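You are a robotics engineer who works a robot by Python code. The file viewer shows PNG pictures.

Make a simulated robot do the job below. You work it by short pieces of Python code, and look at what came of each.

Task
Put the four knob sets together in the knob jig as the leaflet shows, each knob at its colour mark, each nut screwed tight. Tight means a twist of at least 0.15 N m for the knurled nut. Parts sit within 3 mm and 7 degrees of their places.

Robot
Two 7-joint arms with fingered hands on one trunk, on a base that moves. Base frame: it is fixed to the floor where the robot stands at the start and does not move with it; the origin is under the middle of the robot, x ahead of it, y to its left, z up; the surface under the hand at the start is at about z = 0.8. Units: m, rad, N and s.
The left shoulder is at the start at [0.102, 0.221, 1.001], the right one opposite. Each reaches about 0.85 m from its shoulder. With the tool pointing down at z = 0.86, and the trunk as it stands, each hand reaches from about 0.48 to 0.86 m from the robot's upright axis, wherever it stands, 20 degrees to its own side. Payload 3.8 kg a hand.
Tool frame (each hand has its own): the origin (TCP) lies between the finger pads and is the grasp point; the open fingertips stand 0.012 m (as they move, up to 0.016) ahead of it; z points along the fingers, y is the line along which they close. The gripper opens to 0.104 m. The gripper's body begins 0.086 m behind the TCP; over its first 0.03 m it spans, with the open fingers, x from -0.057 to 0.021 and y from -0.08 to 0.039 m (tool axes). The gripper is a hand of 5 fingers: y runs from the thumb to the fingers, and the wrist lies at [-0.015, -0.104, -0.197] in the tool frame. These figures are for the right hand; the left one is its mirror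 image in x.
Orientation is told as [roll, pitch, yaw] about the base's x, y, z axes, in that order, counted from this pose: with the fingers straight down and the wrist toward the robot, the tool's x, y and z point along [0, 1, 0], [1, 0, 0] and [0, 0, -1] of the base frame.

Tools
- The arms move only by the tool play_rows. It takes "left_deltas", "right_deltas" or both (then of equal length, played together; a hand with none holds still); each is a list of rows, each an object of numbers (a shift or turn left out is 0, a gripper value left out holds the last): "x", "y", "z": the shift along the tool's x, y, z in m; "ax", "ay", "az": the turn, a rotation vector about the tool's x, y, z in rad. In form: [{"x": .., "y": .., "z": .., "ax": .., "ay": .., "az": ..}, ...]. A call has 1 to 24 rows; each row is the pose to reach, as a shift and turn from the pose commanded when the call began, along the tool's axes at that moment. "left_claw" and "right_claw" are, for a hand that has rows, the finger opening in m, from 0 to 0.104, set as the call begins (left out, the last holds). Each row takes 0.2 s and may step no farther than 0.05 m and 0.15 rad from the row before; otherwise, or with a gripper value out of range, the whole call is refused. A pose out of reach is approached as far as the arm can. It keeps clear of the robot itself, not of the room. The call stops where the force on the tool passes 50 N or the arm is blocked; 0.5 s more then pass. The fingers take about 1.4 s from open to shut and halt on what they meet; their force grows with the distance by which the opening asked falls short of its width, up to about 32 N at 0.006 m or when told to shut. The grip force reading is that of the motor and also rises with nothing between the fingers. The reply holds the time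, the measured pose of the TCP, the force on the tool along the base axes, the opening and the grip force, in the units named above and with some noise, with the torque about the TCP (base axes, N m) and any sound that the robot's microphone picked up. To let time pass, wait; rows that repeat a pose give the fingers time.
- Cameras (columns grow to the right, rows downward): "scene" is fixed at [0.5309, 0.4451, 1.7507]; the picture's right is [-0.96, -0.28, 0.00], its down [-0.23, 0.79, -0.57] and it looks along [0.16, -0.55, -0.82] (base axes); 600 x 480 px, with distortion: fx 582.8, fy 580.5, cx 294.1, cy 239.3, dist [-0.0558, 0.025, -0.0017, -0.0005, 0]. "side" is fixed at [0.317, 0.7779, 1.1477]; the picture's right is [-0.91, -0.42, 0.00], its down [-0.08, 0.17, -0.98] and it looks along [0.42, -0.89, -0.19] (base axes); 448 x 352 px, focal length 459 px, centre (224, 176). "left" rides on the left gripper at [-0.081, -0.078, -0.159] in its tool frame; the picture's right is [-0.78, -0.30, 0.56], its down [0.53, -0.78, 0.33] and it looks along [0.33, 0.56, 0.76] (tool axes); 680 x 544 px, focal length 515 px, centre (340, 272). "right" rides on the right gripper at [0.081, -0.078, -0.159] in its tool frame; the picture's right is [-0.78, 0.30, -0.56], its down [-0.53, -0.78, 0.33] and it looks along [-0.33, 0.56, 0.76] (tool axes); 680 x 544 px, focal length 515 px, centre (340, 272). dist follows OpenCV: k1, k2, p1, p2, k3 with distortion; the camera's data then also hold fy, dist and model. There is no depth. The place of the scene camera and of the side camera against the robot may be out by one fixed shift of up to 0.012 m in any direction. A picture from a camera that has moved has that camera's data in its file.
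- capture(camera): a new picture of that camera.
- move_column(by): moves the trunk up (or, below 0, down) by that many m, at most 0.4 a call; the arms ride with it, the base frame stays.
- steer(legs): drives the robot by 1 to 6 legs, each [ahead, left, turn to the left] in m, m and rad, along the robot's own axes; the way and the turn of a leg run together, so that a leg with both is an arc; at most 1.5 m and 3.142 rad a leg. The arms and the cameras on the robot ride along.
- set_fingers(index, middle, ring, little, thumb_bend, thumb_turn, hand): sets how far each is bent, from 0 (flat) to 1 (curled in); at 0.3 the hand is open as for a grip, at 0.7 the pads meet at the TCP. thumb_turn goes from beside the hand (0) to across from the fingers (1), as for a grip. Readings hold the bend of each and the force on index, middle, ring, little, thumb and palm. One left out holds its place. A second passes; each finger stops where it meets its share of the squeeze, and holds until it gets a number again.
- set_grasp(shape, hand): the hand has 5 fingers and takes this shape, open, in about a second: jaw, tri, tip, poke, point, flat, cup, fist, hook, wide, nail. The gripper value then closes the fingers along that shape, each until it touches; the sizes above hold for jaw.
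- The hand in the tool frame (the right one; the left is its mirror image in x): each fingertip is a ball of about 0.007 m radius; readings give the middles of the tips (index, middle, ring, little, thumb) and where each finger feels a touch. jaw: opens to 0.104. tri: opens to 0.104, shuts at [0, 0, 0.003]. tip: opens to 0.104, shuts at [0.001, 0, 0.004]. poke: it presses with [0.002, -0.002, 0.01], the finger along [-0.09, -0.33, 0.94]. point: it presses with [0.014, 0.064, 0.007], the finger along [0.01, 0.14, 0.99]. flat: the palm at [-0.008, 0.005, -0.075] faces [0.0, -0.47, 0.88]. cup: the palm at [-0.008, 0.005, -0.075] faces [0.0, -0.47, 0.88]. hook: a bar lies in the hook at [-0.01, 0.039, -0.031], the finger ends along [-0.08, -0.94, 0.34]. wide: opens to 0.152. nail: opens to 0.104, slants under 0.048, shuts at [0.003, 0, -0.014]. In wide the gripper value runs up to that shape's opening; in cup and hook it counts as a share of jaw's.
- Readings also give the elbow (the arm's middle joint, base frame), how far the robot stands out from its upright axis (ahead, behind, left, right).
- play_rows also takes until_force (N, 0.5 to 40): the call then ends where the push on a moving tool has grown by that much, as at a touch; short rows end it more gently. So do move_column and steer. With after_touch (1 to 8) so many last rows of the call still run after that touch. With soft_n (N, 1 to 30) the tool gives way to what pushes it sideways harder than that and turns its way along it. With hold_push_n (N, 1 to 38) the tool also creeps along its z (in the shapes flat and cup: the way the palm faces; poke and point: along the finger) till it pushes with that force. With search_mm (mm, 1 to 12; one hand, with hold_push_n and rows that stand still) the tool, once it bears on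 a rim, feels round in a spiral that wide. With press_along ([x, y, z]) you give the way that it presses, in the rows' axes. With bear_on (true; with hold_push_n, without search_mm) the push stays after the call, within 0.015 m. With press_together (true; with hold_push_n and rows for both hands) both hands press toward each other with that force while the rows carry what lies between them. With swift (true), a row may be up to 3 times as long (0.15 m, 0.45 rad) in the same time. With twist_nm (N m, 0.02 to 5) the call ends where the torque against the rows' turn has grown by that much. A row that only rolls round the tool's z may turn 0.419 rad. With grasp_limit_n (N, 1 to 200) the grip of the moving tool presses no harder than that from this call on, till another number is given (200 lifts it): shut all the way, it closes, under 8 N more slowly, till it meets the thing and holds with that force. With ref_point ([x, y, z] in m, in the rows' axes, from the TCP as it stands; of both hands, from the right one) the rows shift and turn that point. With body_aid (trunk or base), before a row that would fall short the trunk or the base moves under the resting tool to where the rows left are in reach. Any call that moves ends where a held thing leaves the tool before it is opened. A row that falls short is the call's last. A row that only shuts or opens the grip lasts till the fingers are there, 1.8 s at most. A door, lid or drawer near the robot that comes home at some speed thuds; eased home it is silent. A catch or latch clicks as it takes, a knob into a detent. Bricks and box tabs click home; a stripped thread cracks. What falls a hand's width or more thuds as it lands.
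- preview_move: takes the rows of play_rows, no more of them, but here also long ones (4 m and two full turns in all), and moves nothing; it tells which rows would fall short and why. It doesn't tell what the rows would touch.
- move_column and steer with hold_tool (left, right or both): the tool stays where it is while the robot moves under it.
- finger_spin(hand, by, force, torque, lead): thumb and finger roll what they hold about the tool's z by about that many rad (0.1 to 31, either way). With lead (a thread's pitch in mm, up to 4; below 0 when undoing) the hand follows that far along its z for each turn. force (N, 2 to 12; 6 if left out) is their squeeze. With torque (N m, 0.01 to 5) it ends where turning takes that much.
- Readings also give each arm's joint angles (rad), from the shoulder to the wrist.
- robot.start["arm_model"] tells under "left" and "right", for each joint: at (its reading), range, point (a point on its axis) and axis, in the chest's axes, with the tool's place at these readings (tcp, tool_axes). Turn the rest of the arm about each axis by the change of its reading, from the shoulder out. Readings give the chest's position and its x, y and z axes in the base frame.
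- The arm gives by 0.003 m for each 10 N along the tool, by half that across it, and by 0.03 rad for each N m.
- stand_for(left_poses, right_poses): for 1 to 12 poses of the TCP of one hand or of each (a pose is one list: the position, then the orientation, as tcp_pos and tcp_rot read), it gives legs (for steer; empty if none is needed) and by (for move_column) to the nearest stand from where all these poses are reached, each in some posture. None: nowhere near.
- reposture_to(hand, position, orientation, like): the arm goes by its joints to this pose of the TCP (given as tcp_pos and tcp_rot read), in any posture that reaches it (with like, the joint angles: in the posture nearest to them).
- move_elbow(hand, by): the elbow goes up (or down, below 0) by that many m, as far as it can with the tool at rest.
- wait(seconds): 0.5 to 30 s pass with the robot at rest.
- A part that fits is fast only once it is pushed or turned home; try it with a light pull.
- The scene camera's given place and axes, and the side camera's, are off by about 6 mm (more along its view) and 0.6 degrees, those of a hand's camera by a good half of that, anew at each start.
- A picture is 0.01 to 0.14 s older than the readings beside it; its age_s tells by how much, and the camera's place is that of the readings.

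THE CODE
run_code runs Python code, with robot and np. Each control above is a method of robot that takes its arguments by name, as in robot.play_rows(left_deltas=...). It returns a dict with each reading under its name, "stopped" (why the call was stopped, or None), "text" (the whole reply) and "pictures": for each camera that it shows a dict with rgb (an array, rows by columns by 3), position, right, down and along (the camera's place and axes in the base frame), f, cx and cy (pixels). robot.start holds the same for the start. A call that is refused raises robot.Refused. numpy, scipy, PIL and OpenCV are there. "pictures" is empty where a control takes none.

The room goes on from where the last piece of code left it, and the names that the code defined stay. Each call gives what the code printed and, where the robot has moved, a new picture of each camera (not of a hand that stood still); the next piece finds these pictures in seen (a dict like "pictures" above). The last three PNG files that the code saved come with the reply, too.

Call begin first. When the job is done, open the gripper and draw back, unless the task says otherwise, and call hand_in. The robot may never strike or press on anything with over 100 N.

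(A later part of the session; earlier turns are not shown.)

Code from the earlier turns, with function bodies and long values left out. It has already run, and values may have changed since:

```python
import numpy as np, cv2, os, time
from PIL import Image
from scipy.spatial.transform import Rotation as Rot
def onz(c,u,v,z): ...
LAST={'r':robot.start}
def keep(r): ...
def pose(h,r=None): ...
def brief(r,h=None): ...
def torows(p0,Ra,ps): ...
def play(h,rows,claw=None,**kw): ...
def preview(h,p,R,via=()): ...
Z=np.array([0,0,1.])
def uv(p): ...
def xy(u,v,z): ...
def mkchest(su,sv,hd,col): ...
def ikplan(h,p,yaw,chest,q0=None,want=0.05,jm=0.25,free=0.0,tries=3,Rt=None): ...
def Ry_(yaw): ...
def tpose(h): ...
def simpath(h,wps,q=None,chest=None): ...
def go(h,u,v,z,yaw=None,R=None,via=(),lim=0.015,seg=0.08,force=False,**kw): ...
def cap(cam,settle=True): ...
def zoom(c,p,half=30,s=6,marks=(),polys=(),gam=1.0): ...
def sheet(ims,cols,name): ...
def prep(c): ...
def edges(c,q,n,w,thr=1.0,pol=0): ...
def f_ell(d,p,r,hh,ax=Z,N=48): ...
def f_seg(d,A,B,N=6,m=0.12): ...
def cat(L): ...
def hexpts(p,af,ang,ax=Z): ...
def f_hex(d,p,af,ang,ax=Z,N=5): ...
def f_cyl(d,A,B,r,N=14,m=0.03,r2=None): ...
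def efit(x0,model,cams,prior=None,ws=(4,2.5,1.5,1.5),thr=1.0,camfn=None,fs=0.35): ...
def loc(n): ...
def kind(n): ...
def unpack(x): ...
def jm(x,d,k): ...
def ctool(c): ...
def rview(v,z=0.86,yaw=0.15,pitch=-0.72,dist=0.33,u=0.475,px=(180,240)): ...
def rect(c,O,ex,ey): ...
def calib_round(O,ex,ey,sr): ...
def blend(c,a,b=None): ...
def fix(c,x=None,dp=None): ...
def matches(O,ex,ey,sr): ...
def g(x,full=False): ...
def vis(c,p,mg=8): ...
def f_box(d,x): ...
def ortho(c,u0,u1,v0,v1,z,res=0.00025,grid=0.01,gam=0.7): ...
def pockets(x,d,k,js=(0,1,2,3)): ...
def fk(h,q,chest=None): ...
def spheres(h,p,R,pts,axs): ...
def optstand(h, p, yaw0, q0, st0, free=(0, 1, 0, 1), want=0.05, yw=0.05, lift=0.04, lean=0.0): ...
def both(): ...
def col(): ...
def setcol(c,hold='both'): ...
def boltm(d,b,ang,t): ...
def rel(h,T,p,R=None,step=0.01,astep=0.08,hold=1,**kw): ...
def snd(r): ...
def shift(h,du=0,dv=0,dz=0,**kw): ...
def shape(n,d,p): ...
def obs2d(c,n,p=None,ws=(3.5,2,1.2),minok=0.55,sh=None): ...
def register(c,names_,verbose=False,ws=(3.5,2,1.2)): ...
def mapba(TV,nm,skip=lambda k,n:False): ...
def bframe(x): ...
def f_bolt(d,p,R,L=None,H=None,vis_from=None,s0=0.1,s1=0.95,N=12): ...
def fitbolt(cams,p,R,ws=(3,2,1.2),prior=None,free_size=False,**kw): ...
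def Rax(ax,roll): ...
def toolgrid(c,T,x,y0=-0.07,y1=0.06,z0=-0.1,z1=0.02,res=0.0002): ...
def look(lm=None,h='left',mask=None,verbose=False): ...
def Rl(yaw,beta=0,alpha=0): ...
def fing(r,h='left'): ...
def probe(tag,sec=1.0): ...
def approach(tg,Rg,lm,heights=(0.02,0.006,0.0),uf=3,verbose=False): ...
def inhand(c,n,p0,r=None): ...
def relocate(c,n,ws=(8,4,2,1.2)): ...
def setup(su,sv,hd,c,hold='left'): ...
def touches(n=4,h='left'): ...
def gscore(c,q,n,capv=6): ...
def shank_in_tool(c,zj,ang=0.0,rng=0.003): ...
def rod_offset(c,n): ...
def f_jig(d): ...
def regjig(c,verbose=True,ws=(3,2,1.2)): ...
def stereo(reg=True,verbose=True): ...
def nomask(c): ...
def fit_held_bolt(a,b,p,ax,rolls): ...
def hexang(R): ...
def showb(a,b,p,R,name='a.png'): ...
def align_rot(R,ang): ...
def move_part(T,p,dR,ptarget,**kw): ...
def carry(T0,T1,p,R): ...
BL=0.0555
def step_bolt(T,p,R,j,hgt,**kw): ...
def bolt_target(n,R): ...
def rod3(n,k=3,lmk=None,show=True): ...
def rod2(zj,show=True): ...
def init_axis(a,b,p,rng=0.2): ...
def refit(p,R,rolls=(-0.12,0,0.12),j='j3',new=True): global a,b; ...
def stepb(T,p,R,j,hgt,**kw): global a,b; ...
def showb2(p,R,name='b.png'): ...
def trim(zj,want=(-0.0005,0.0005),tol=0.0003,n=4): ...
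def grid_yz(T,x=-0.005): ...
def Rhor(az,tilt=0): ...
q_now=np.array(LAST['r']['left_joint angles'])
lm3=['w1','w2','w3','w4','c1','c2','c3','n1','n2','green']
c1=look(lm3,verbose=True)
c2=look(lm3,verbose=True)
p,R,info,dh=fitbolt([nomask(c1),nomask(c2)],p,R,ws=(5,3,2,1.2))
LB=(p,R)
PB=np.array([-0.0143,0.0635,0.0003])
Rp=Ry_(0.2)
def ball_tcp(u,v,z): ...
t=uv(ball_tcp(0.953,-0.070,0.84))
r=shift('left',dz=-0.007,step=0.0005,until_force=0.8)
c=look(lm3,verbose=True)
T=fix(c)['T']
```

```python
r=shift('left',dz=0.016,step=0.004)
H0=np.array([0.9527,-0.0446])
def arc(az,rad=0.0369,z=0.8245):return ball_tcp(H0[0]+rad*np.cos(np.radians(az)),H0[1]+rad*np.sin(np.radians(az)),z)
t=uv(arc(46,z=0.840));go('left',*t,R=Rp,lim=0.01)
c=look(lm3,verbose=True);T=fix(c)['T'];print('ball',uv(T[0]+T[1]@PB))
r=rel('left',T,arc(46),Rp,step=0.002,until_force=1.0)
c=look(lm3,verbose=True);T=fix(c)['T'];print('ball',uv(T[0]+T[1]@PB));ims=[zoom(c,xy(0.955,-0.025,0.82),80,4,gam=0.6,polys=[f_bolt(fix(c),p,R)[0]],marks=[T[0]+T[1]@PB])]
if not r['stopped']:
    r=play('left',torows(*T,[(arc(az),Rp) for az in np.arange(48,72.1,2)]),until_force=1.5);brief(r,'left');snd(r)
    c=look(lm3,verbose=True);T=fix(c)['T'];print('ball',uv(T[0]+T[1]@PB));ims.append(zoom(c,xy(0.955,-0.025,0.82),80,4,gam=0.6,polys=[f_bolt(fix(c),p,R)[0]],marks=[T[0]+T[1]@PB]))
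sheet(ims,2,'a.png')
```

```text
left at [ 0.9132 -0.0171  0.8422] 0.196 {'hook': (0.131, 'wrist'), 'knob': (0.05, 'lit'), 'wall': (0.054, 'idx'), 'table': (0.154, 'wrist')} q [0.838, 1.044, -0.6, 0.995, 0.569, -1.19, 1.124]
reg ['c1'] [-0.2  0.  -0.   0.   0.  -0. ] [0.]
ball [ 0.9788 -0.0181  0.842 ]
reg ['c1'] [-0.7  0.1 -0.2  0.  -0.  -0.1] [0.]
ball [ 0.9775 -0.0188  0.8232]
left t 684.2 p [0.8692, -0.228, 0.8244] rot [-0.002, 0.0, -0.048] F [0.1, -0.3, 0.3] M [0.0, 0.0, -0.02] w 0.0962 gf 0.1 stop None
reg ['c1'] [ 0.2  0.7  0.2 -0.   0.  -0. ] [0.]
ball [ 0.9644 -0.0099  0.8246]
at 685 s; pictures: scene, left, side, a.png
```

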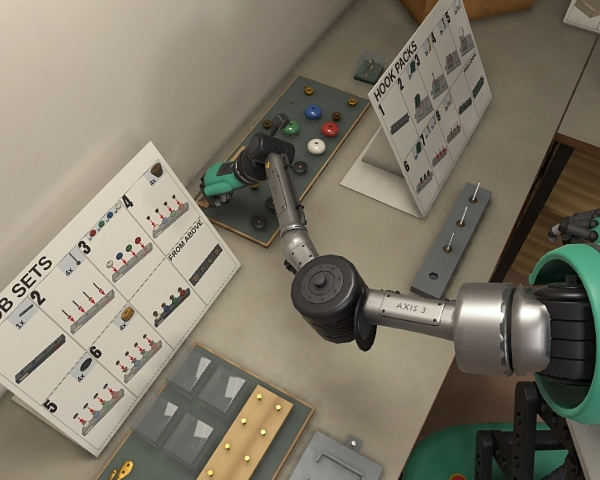

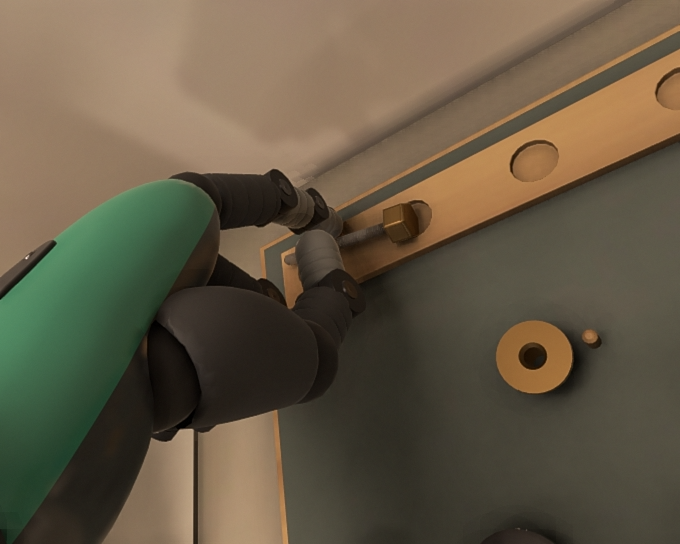

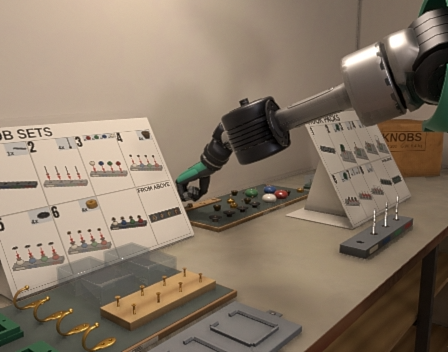

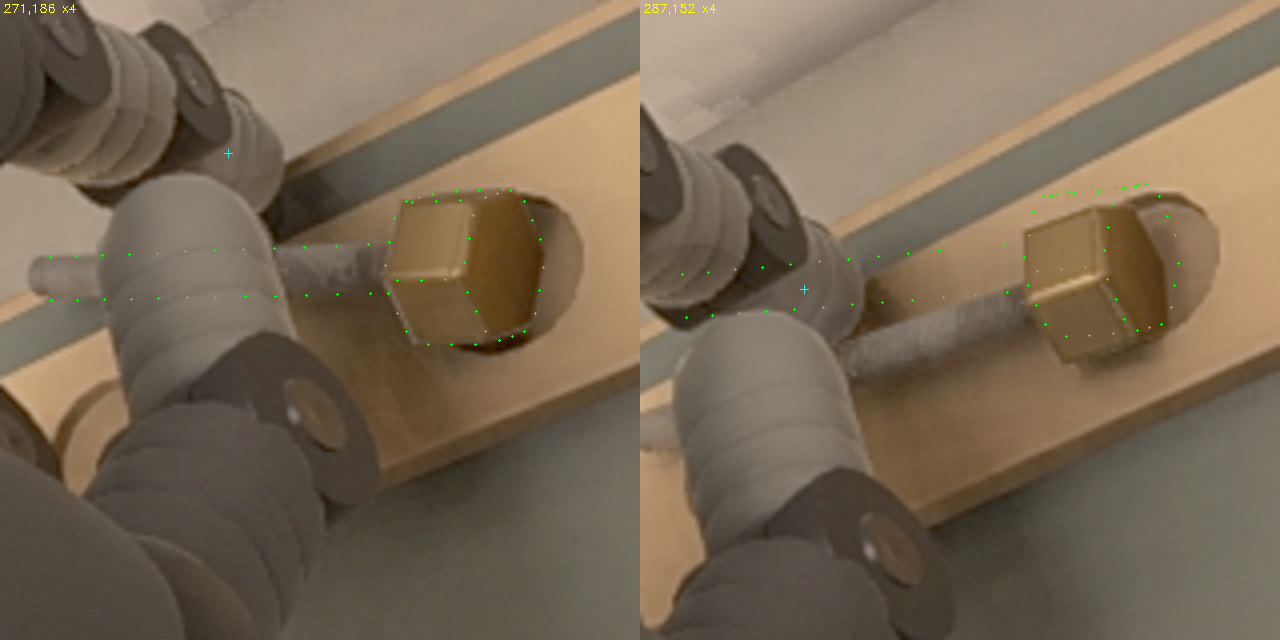

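```python
r=play('left',torows(*T,[(arc(az),Rp) for az in np.arange(73,82.1,1.5)]+[(arc(82),Rp)]),until_force=1.5);brief(r,'left');snd(r)
r=rel('left',pose('left'),pose('left')[0]+xy(0.002,0,0.001),step=0.001)
r=shift('left',dz=0.03,step=0.005)
go('left',0.885,0.008,0.868,yaw=0.0)
c1=look(lm3,verbose=True)
go('left',0.90,0.0,0.865,yaw=0.6)
c2=look(lm3,verbose=True)
def fit_lying(cams,p,R,azs,ds=(0,0.002,0.004),dzs=(0,0.002)):
    best=None;cs=[nomask(c) for c in cams]
    for c in cs:prep(c)
    for az in azs:
      for du in np.arange(-0.004,0.0041,0.001):
        for dv in ds:
          for dz in dzs:
            ax=xy(np.cos(az),np.sin(az),-0.02-dz/0.05);ax/=np.linalg.norm(ax);x=np.cross(ax,Z);x/=np.linalg.norm(x);Rr=np.array([x,np.cross(ax,x),ax]).T;pp=p+xy(du,dv,dz)
            s=sum(gscore(c,*f_bolt(fix(c),pp,Rr)) for c in cs)
            if best is None or s>best[0]:best=(s,pp,Rr)
    p,R,info,dh=fitbolt(cs,best[1],best[2],ws=(2.5,1.5,1.2));print(np.round(uv(p),4),np.round(uv(R[:,2]),3),np.round(uv(R[:,0]),3),info);return p,R
p,R=fit_lying([c1,c2],xy(0.9515,-0.037,0.821),None,np.radians(np.arange(86,101,2)))
sheet([zoom(c,p+R[:,2]*0.02,80,4,gam=0.6,polys=[f_bolt(fix(c),p,R)[0]],marks=[p+R[:,2]*BL]) for c in (c1,c2)],2,'a.png')
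```

```text
left t 686.5 p [0.8646, -0.223, 0.8245] rot [0.008, 0.003, -0.049] F [0.0, 1.1, 0.6] M [0.0, -0.03, 0.04] w 0.0962 gf 0.1 stop None
left at [0.8851 0.0083 0.8691] 0.003 {'hook': (0.119, 'cam'), 'knob': (0.027, 'lit'), 'wall': (0.082, 'idx'), 'table': (0.179, 'wrist')} q [0.572, 1.302, -0.511, 1.312, 0.782, -1.108, 1.077]
reg ['w2', 'c1'] [ 0.2  0.4 -0.1  0.  -0.1  0.5] [0.2 0.4]
left at [ 0.899  -0.0006  0.8654] 0.597 {'hook': (0.109, 'wrist'), 'knob': (0.035, 'lit'), 'wall': (0.074, 'idx'), 'table': (0.174, 'elbow')} q [0.915, 1.0, -0.604, 0.991, 0.457, -1.492, 1.447]
reg ['c1'] [-0.6 -0.3 -0.1 -0.   0.1 -0.1] [0.]
[ 0.9506 -0.036   0.8204] [-0.029  0.999 -0.036] [1.    0.029 0.003] [(55, 63, 0.4), (57, 63, 0.31)]
at 693 s; pictures: scene, left, side, a.png
```

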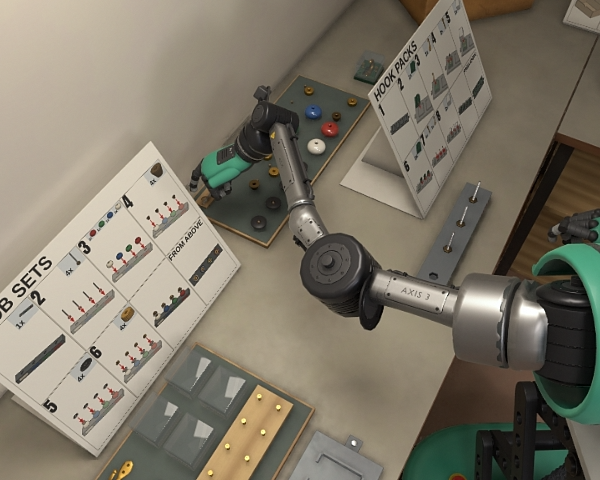

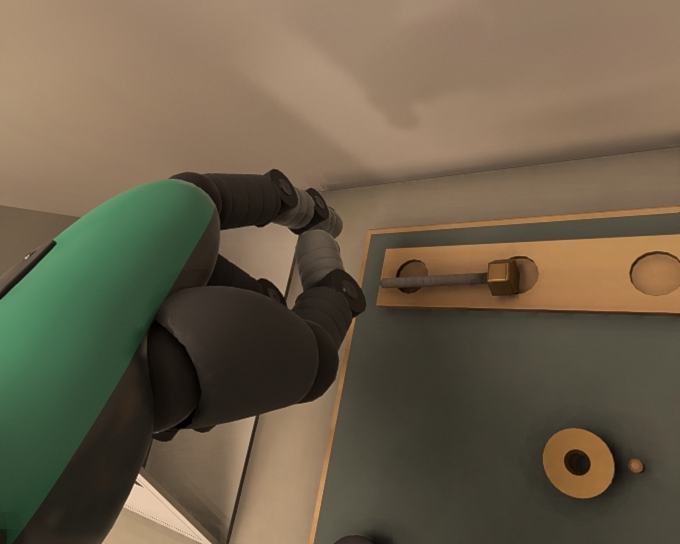

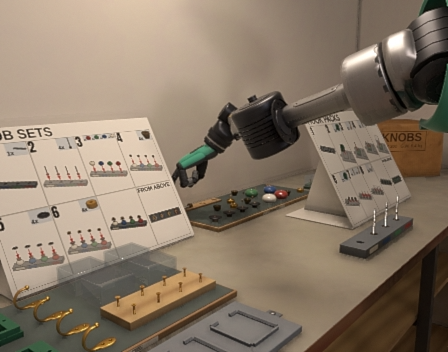

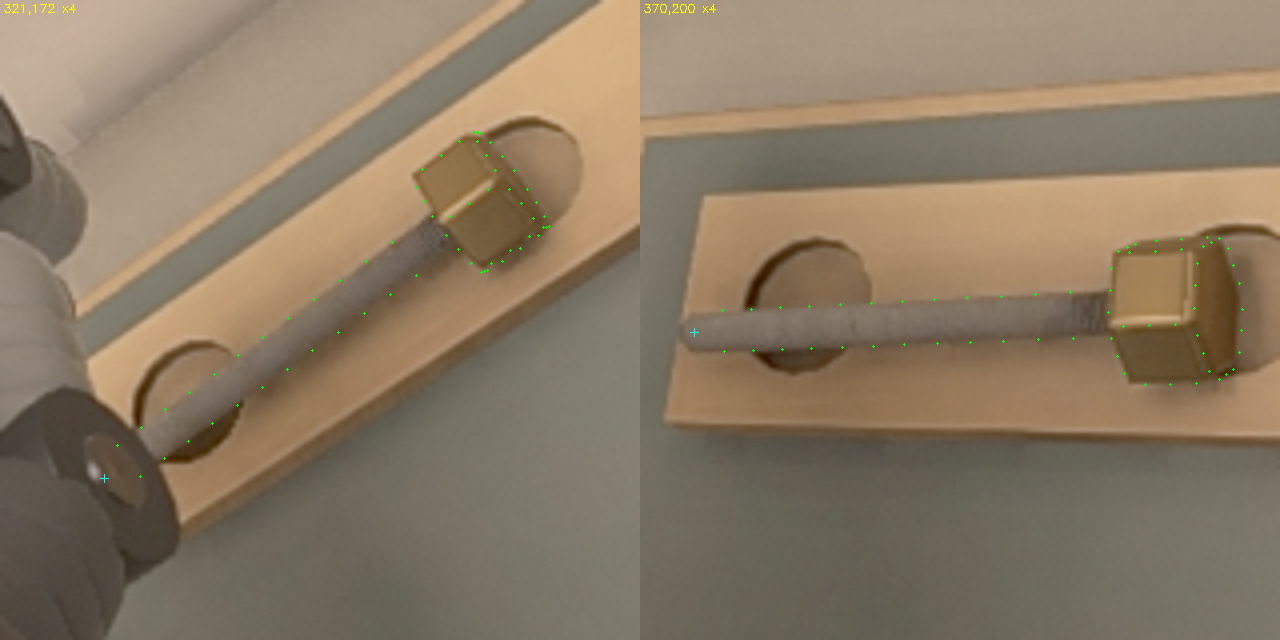

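```python
d=fix(c2)
for px in [(400,181),(500,169),(670,148)]:
    e,ok=edges(nomask(c2),np.array([px],float),np.array([[0.12,0.99]]),4,0.5);print(px,e,uv(onz(d,*e[0],0.801)))
Image.fromarray(zoom(c2,(500,169),60,6,gam=0.7)).save('b.png')
LB=(p,R)
go('left',0.90,-0.015,0.865,yaw=0.03)
r=keep(robot.set_grasp(shape='nail',hand='left'))
r=play('left',[{}]*3,claw=0.015)
Rn=Ry_(0.03);NP=np.array([-0.0028,0.0,-0.0095])
rod=p+R[:,2]*0.022;tg=rod-Rn@NP;tg[2]=0.8168-0.0065;print(uv(tg))
go('left',uv(tg)[0]-0.002,uv(tg)[1],0.84,R=Rn)
c=look(lm3,verbose=True);T=fix(c)['T'];print(uv(T[0]),c['tips'][[0,4]])
Image.fromarray(zoom(c,rod,90,4,gam=0.6,polys=[f_bolt(fix(c),p,R)[0]],marks=[rod,T[0]+T[1]@NP])).save('a.png')
```

```text
(400, 181) [[400.1291 182.0649]] [1.0157 0.0315 0.801 ]
(500, 169) [[500.1188 169.9802]] [ 1.0151 -0.0257  0.801 ]
(670, 148) [[670.009  148.0745]] [ 1.0151 -0.0976  0.801 ]
left at [ 0.8978 -0.0135  0.8658] 0.03 {'hook': (0.117, 'cam'), 'knob': (0.049, 'lit'), 'wall': (0.069, 'idx'), 'table': (0.178, 'wrist')} q [0.723, 1.169, -0.545, 1.178, 0.693, -1.161, 1.019]
[ 0.9499 -0.0112  0.8103]
left at [ 0.949  -0.0123  0.8398] 0.03 {'hook': (0.163, 'cam'), 'knob': (0.046, 'lit'), 'wall': (0.018, 'idx'), 'table': (0.154, 'wrist')} q [0.958, 0.965, -0.576, 0.719, 0.616, -1.009, 0.775]
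reg ['c1'] [-0.4  0.6  0.   0.   0.  -0.2] [0.]
[ 0.9493 -0.0115  0.8394] [[-0.0039  0.015  -0.0139]
 [-0.0015 -0.0147 -0.0153]]
at 700 s; pictures: scene, left, side, b.png, a.png
```

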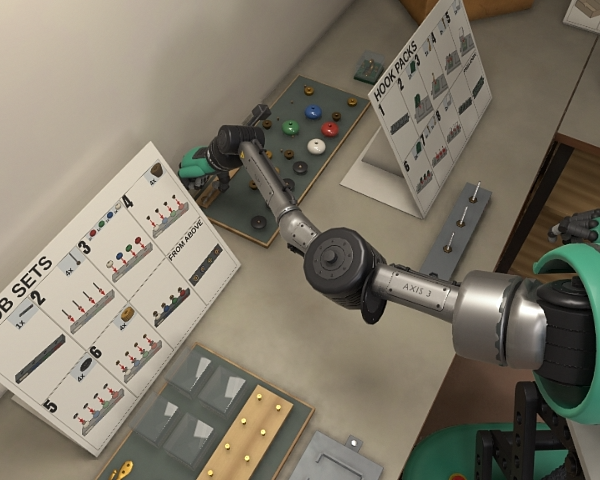

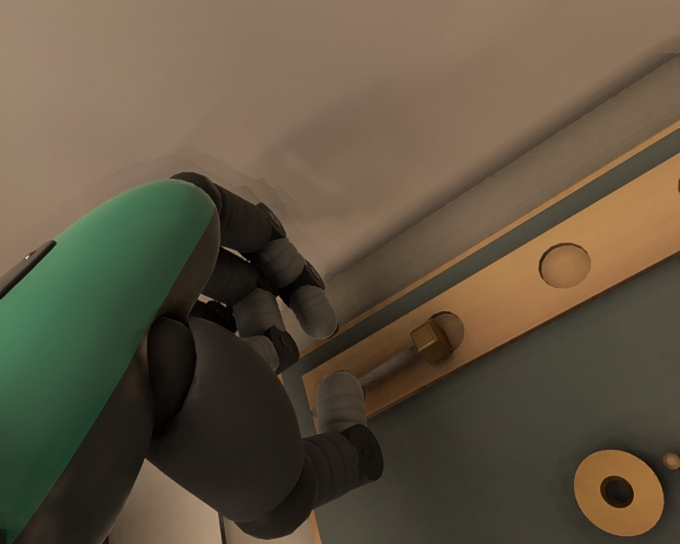

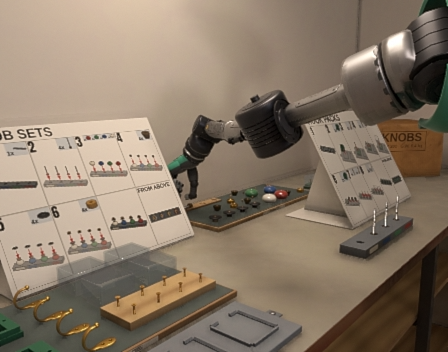

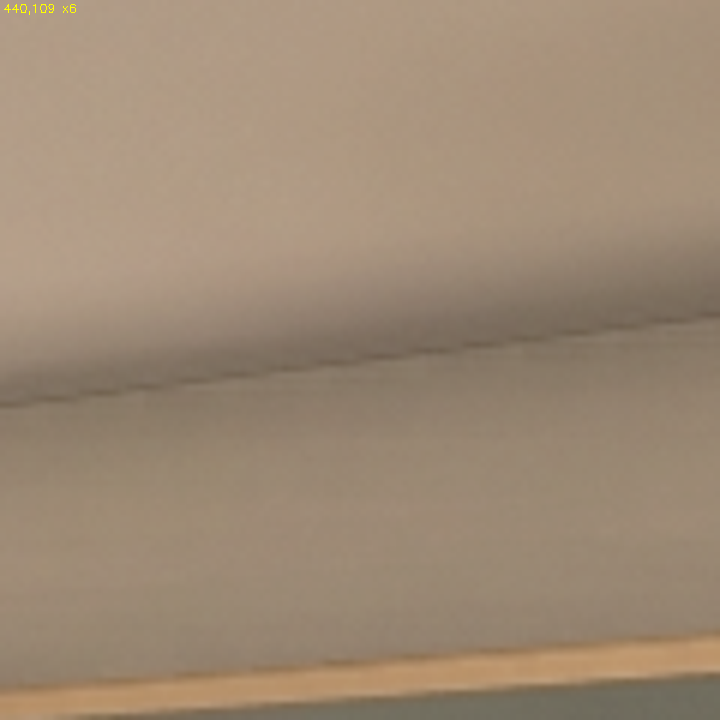

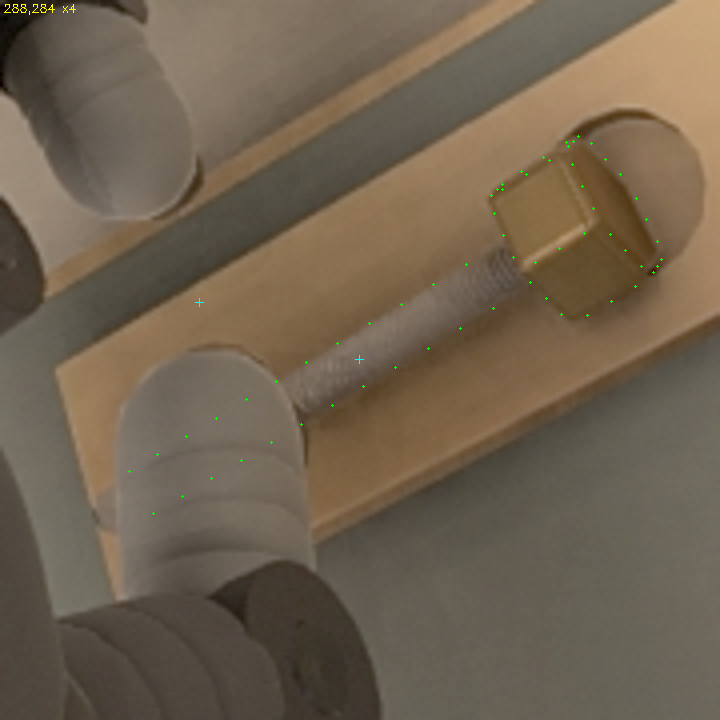

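```python
t2=tg.copy();t2[2]=0.8150
r=rel('left',T,t2,Rn,step=0.003,until_force=1.5);brief(r,'left')
c=look(lm3,verbose=True);T=fix(c)['T'];print(uv(T[0]));z1=zoom(c,rod,90,4,gam=0.6,polys=[f_bolt(fix(c),p,R)[0]],marks=[rod,T[0]+T[1]@NP])
if not r['stopped']:
    t2[2]=0.8070;r=rel('left',T,t2,Rn,step=0.0006,until_force=1.5);brief(r,'left')
touches(2);print(LAST['r']['left_touch'],LAST['r']['left_finger forces'],LAST['r']['left_mean moment'] if 'left_mean moment' in LAST['r'] else '')
c=look(lm3,verbose=True);T=fix(c)['T'];print(uv(T[0]))
sheet([z1,zoom(c,rod,90,4,gam=0.6,polys=[f_bolt(fix(c),p,R)[0]],marks=[rod,T[0]+T[1]@NP])],2,'a.png')
```

```text
left t 702.0 p [0.9173, -0.2423, 0.8147] rot [-0.006, 0.002, -0.223] F [-0.2, 0.3, 0.5] M [-0.02, 0.0, -0.03] w 0.015 gf 0.0 stop None
reg ['c1'] [-0.5  0.7  0.  -0.  -0.  -0.2] [0.]
[ 0.9488 -0.0108  0.8146]
STOP stopped in row 11 (left hand): the force on the tool changed by as much as was asked; the commanded pose now lies on the row's line, as far along as the tool got
left t 705.3 p [0.9184, -0.2432, 0.8095] rot [-0.002, -0.001, -0.218] F [-0.5, -0.3, 2.1] M [0.03, 0.03, -0.01] w 0.0147 gf 0.0 stop stopped in row 11 (left hand): the force on the tool changed by as much as was asked; the commanded pose now lies on the row's line, as far along as the tool got
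  touch [[-5.9, 11.2, -6.0], [nan, nan, nan]] ff 2.1 0.0 w 0.0146 tips [[-3.1, 15.1, -13.0], [-1.5, -14.7, -15.3]] F [-0.31 -0.36  1.96] z 0.8097
[[-0.0064, 0.0108, -0.0059], None, None, None, None] [2.1, 0.0, 0.0, 0.1, 0.0, 0.0] 
reg ['c1'] [-0.7  0.6 -0.  -0.  -0.  -0.2] [0.]
[ 0.9496 -0.0117  0.8102]
at 707 s; pictures: scene, left, side, a.png
```

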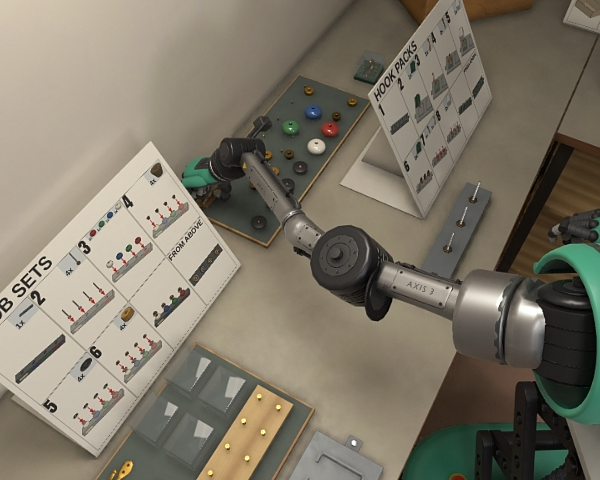

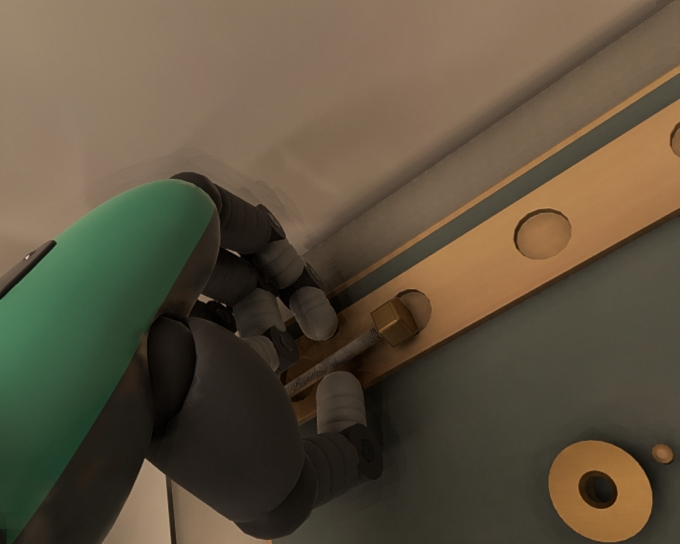

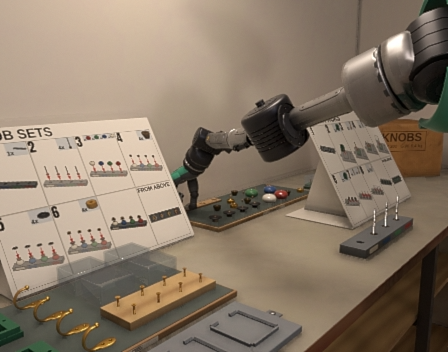

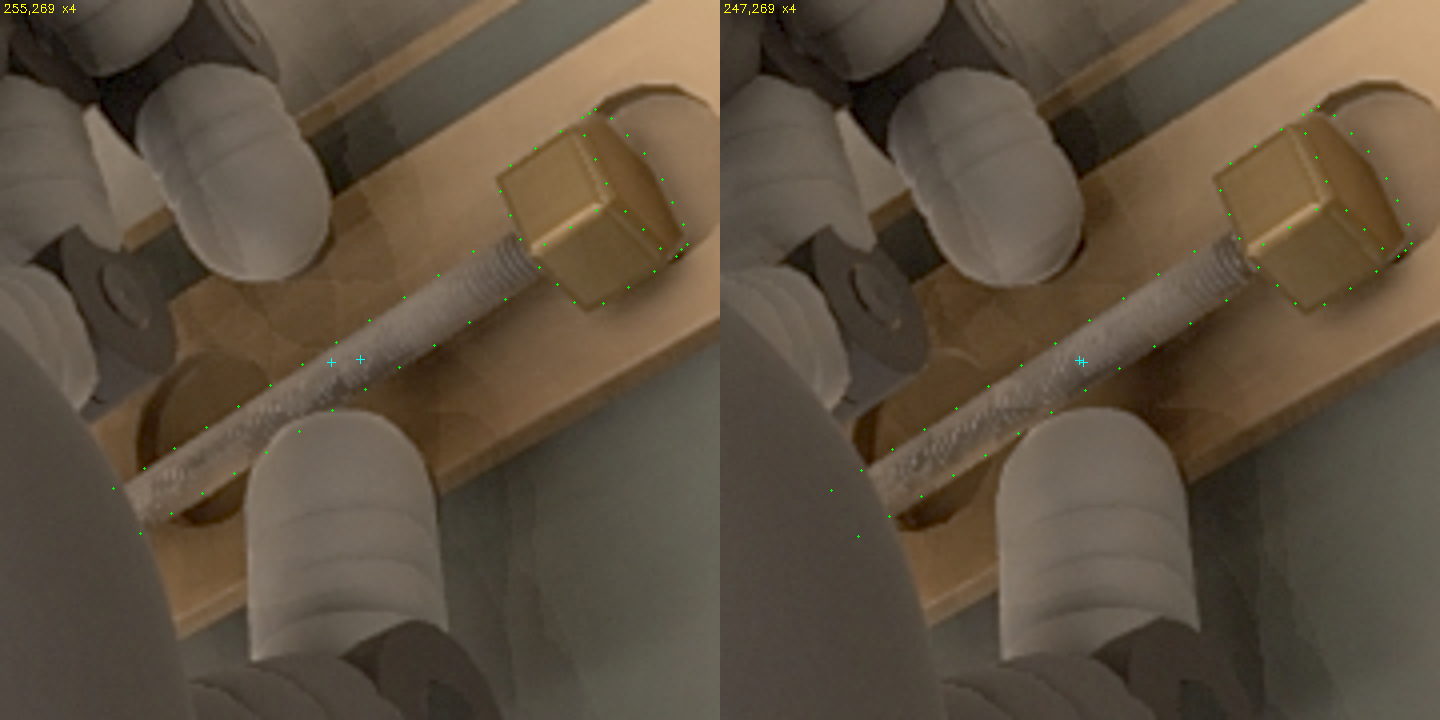

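```python
r=play('left',[{}]*6,claw=0.0,grasp_limit_n=5,hold_push_n=3);brief(r,'left');snd(r)
touches(2)
c=look(lm3);T=fix(c)['T'];print(uv(T[0]))
Image.fromarray(zoom(c,rod,90,4,gam=0.6,polys=[f_bolt(fix(c),p,R)[0]],marks=[rod,T[0]+T[1]@NP])).save('a.png')
```

```text
left t 709.4 p [0.9178, -0.2439, 0.8093] rot [-0.002, -0.001, -0.218] F [1.1, -0.2, 3.3] M [0.0, -0.02, -0.01] w 0.0 gf 4.7 stop None
  touch [[-3.4, 1.8, -8.5], [-1.6, -4.0, -11.2]] ff 6.2 4.4 w 0.0 tips [[-3.5, 4.2, -14.2], [-3.0, -8.9, -16.5]] F [-0.24 -0.18  3.22] z 0.8093
[ 0.9495 -0.0124  0.81  ]
at 711 s; pictures: scene, left, side, a.png
```

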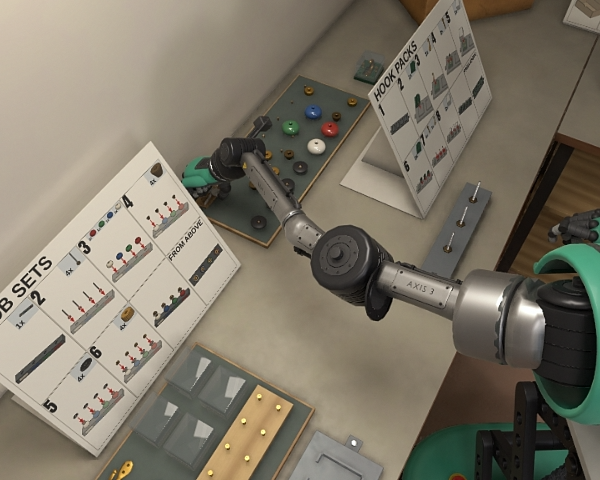

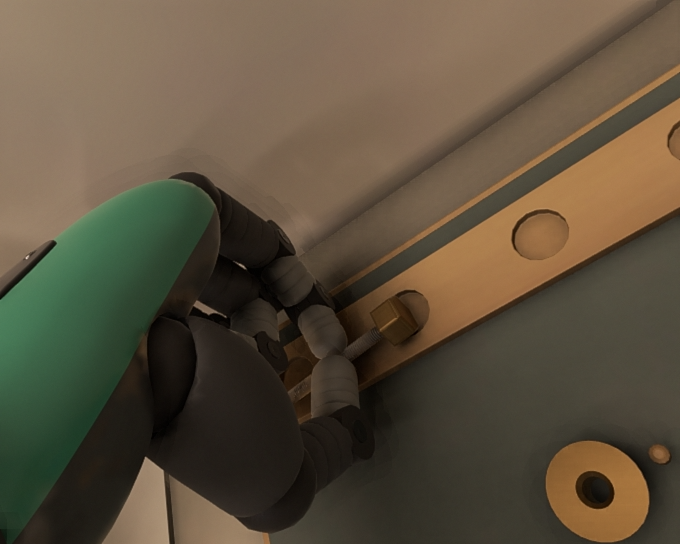

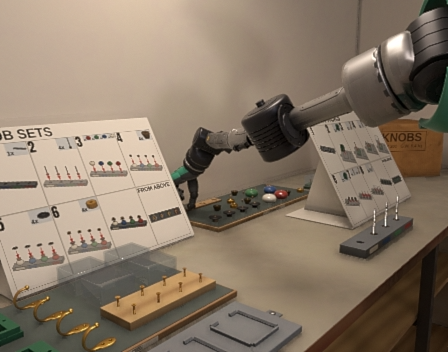

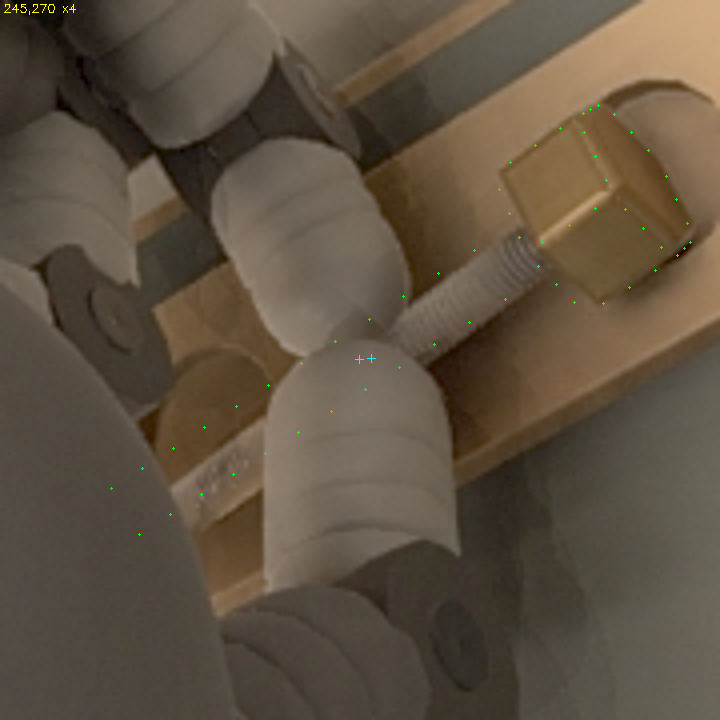

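```python
r=shift('left',dz=0.006,step=0.002);brief(r,'left');touches(2)
c=cap('left');z1=zoom(c,(345,355),90,4,gam=0.6)
r=shift('left',dz=0.010,step=0.003);brief(r,'left');touches(2)
c=cap('left');sheet([z1,zoom(c,(345,355),90,4,gam=0.6)],2,'a.png')
```

```text
left t 711.8 p [0.918, -0.2443, 0.8141] rot [-0.001, 0.001, -0.218] F [-0.5, -1.5, 0.4] M [0.01, 0.03, 0.01] w 0.0002 gf 5.4 stop None
  touch [[-2.3, 0.5, -9.1], [-1.0, -2.8, -8.4]] ff 4.4 4.3 w 0.0002 tips [[-4.1, 5.1, -12.9], [-2.9, -9.7, -15.4]] F [-0.11 -0.71 -0.14] z 0.814
left t 714.4 p [0.9184, -0.2436, 0.8247] rot [-0.001, 0.001, -0.218] F [-0.1, -0.2, -0.3] M [0.01, 0.0, 0.0] w 0.0002 gf 5.3 stop None
  touch [[-1.8, 0.4, -9.5], [-2.4, -3.1, -9.4]] ff 4.3 5.0 w 0.0002 tips [[-4.1, 5.1, -12.9], [-2.9, -9.7, -15.4]] F [ 0.19  0.09 -0.12] z 0.8246
at 716 s; pictures: scene, left, side, a.png
```

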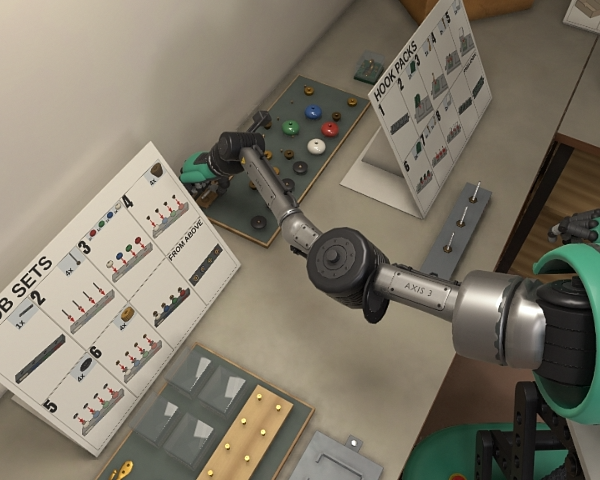

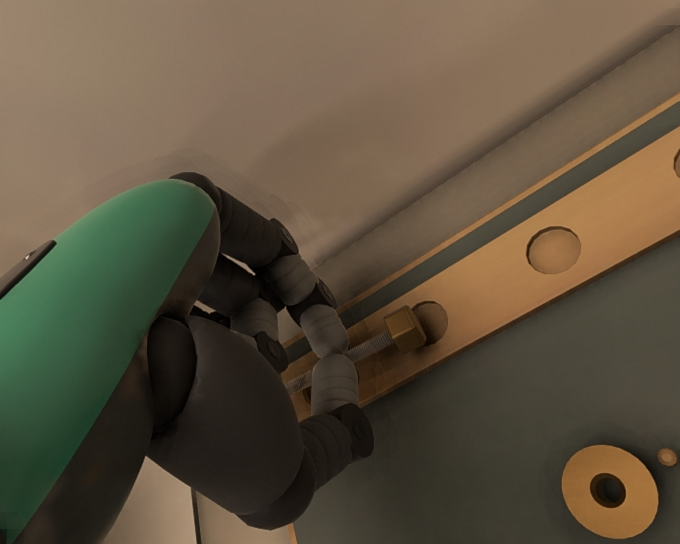

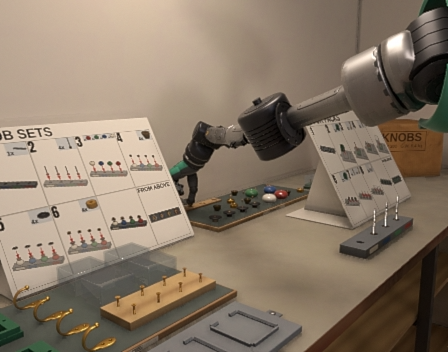

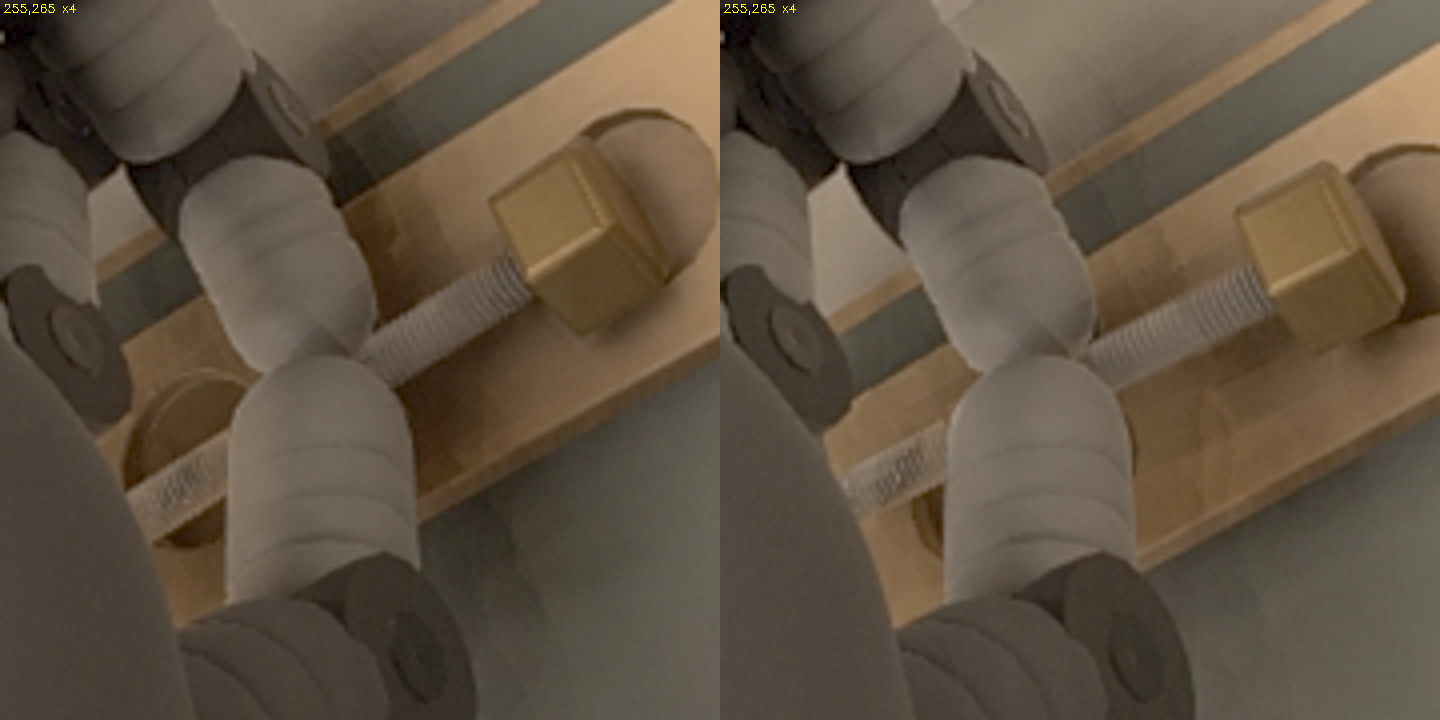

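```python
r=shift('left',du=-0.01,dz=0.022,step=0.004);touches(1)
c=cap('left');z1=zoom(c,(345,355),90,4,gam=0.6)
go('left',0.70,-0.01,0.85,yaw=-0.4,via=[(0.88,-0.02,0.85,0.03),(0.78,-0.01,0.85,-0.1)])
touches(1)
c=cap('left');sheet([z1,zoom(c,(345,355),90,4,gam=0.6)],2,'a.png')
```

```text
touch [[-2.7, 0.1, -8.2], [-1.5, -4.1, -9.2]] ff 4.9 5.1 w 0.0002 tips [[-4.6, 5.4, -13.2], [-2.9, -9.7, -15.4]] F [-0.07 -0.03 -0.4 ] z 0.8481
left at [ 0.6991 -0.0098  0.8508] -0.4 {'hook': (0.109, 'cam'), 'knob': (0.113, 'lit'), 'wall': (0.263, 'lit'), 'table': (0.16, 'wrist')} q [0.216, 1.833, -0.661, 2.07, 0.717, -0.787, 1.59]
  touch [[-2.4, -0.2, -7.7], [-3.4, -3.0, -10.1]] ff 5.0 4.3 w 0.0002 tips [[-4.6, 5.4, -13.2], [-2.9, -9.7, -15.4]] F [-0.22 -0.18 -0.56] z 0.8509
at 724 s; pictures: scene, left, side, a.png
```

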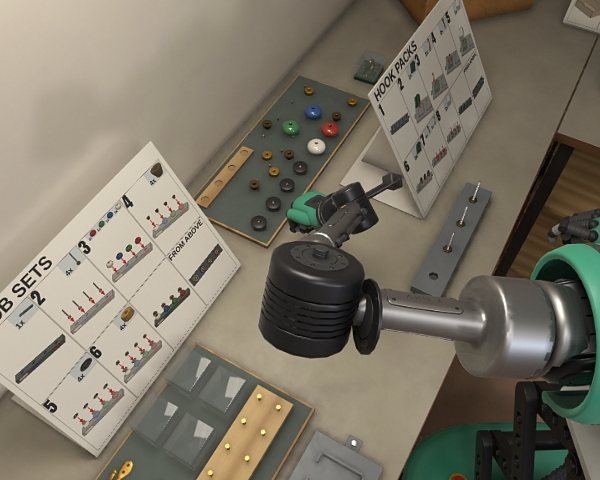

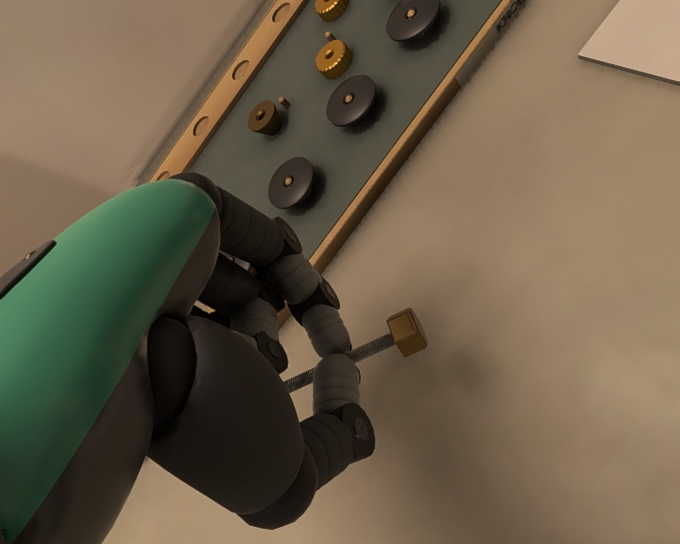

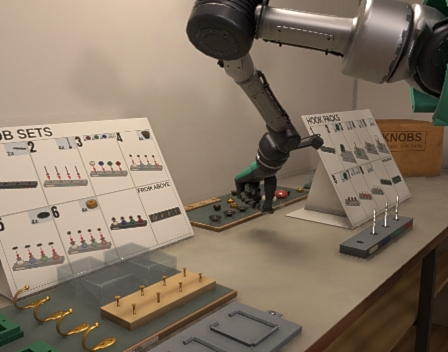

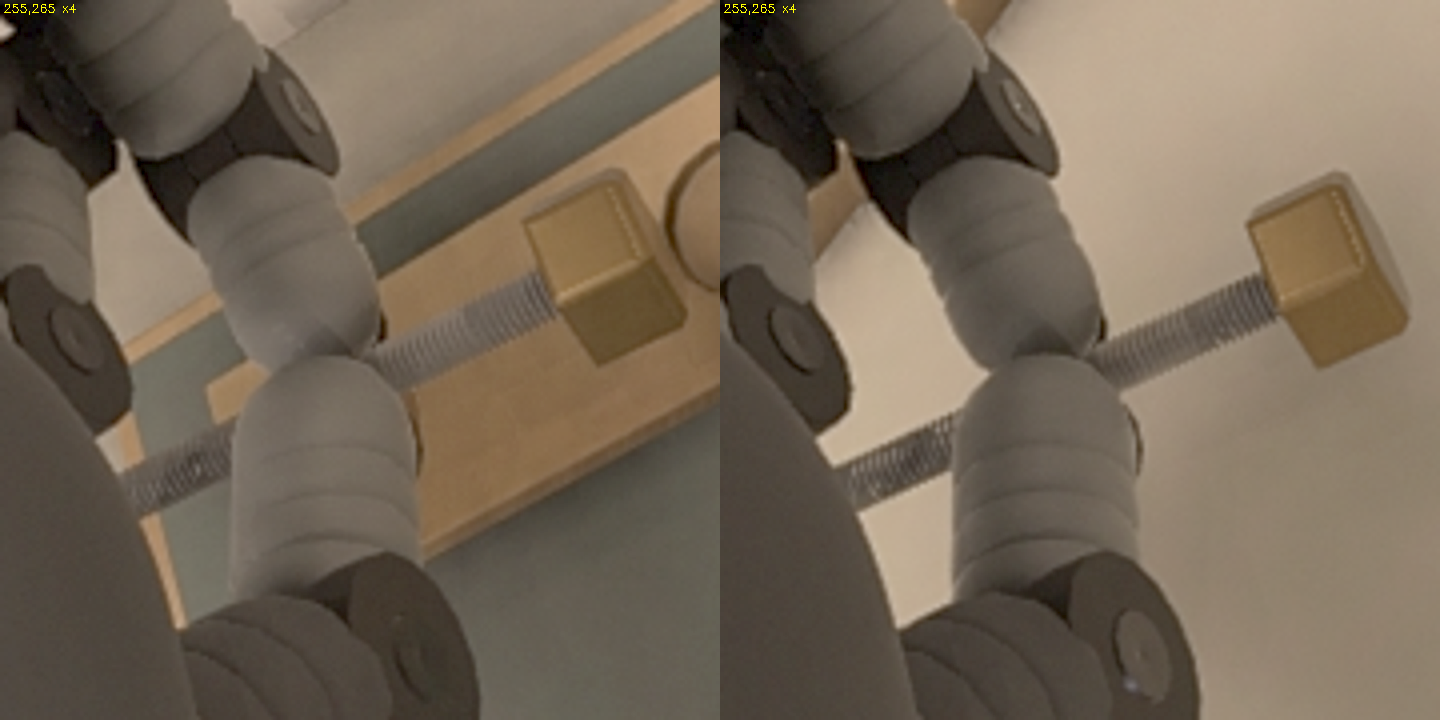

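```python
cpitch=c
go('left',0.54,0.02,0.85,yaw=-1.5,via=[(0.60,0.02,0.85,-1.0)])
setup(0.04,0.27,-1.03,0.2)
touches(1)
pr,Rr=rview(-0.03,z=0.85,u=0.48,dist=0.33,pitch=-0.8,yaw=0.45,px=(200,220));print(pr,preview('right',xy(*pr),Rr),simpath('right',[(xy(*pr),Rr)]),tpose('right'))
print(LAST['r']['left_joint angles'])
```

```text
left at [0.5408 0.0219 0.8504] -1.504 {'hook': (0.158, 'idx'), 'knob': (0.233, 'lit'), 'wall': (0.409, 'lit'), 'table': (0.162, 'wrist')} q [0.305, 2.145, -1.014, 2.349, 0.155, 0.014, 1.328]
stand [ 0.0384  0.2654 -1.0319] None [0.52, 0.368, 0.515, 0.481] None
col 0.2 None
  touch [[-3.0, -0.6, -8.3], [-3.9, -3.5, -10.5]] ff 4.9 4.5 w 0.0002 tips [[-4.6, 5.4, -13.2], [-2.9, -9.7, -15.4]] F [-0.39  0.38  0.07] z 0.8493
[ 0.3673 -0.1502  0.8635] every row is in reach
right fingertips at the last pose, as now bent (base frame): [[0.325, -0.232, 0.889], [0.285, -0.251, 0.894], [0.28, -0.269, 0.898], [0.277, -0.281, 0.901], [0.293, -0.239, 0.858]] (array([ 0.7279,  0.2189, -0.7407,  0.9398,  2.1143, -1.0455, -1.7108]), {'hook': (0.169, 'tip'), 'knob': (0.475, 'tip'), 'wall': (0.625, 'tip'), 'table': (0.031, 'wrist')}, np.float64(9.017010388021779e-07)) (array([0.2806, 0.0269, 0.9158]), np.float64(0.1520914245312004))
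[-0.892, 2.22, 0.178, 1.855, 0.398, -0.056, 1.463]
at 733 s; pictures: scene, right, left, side
```

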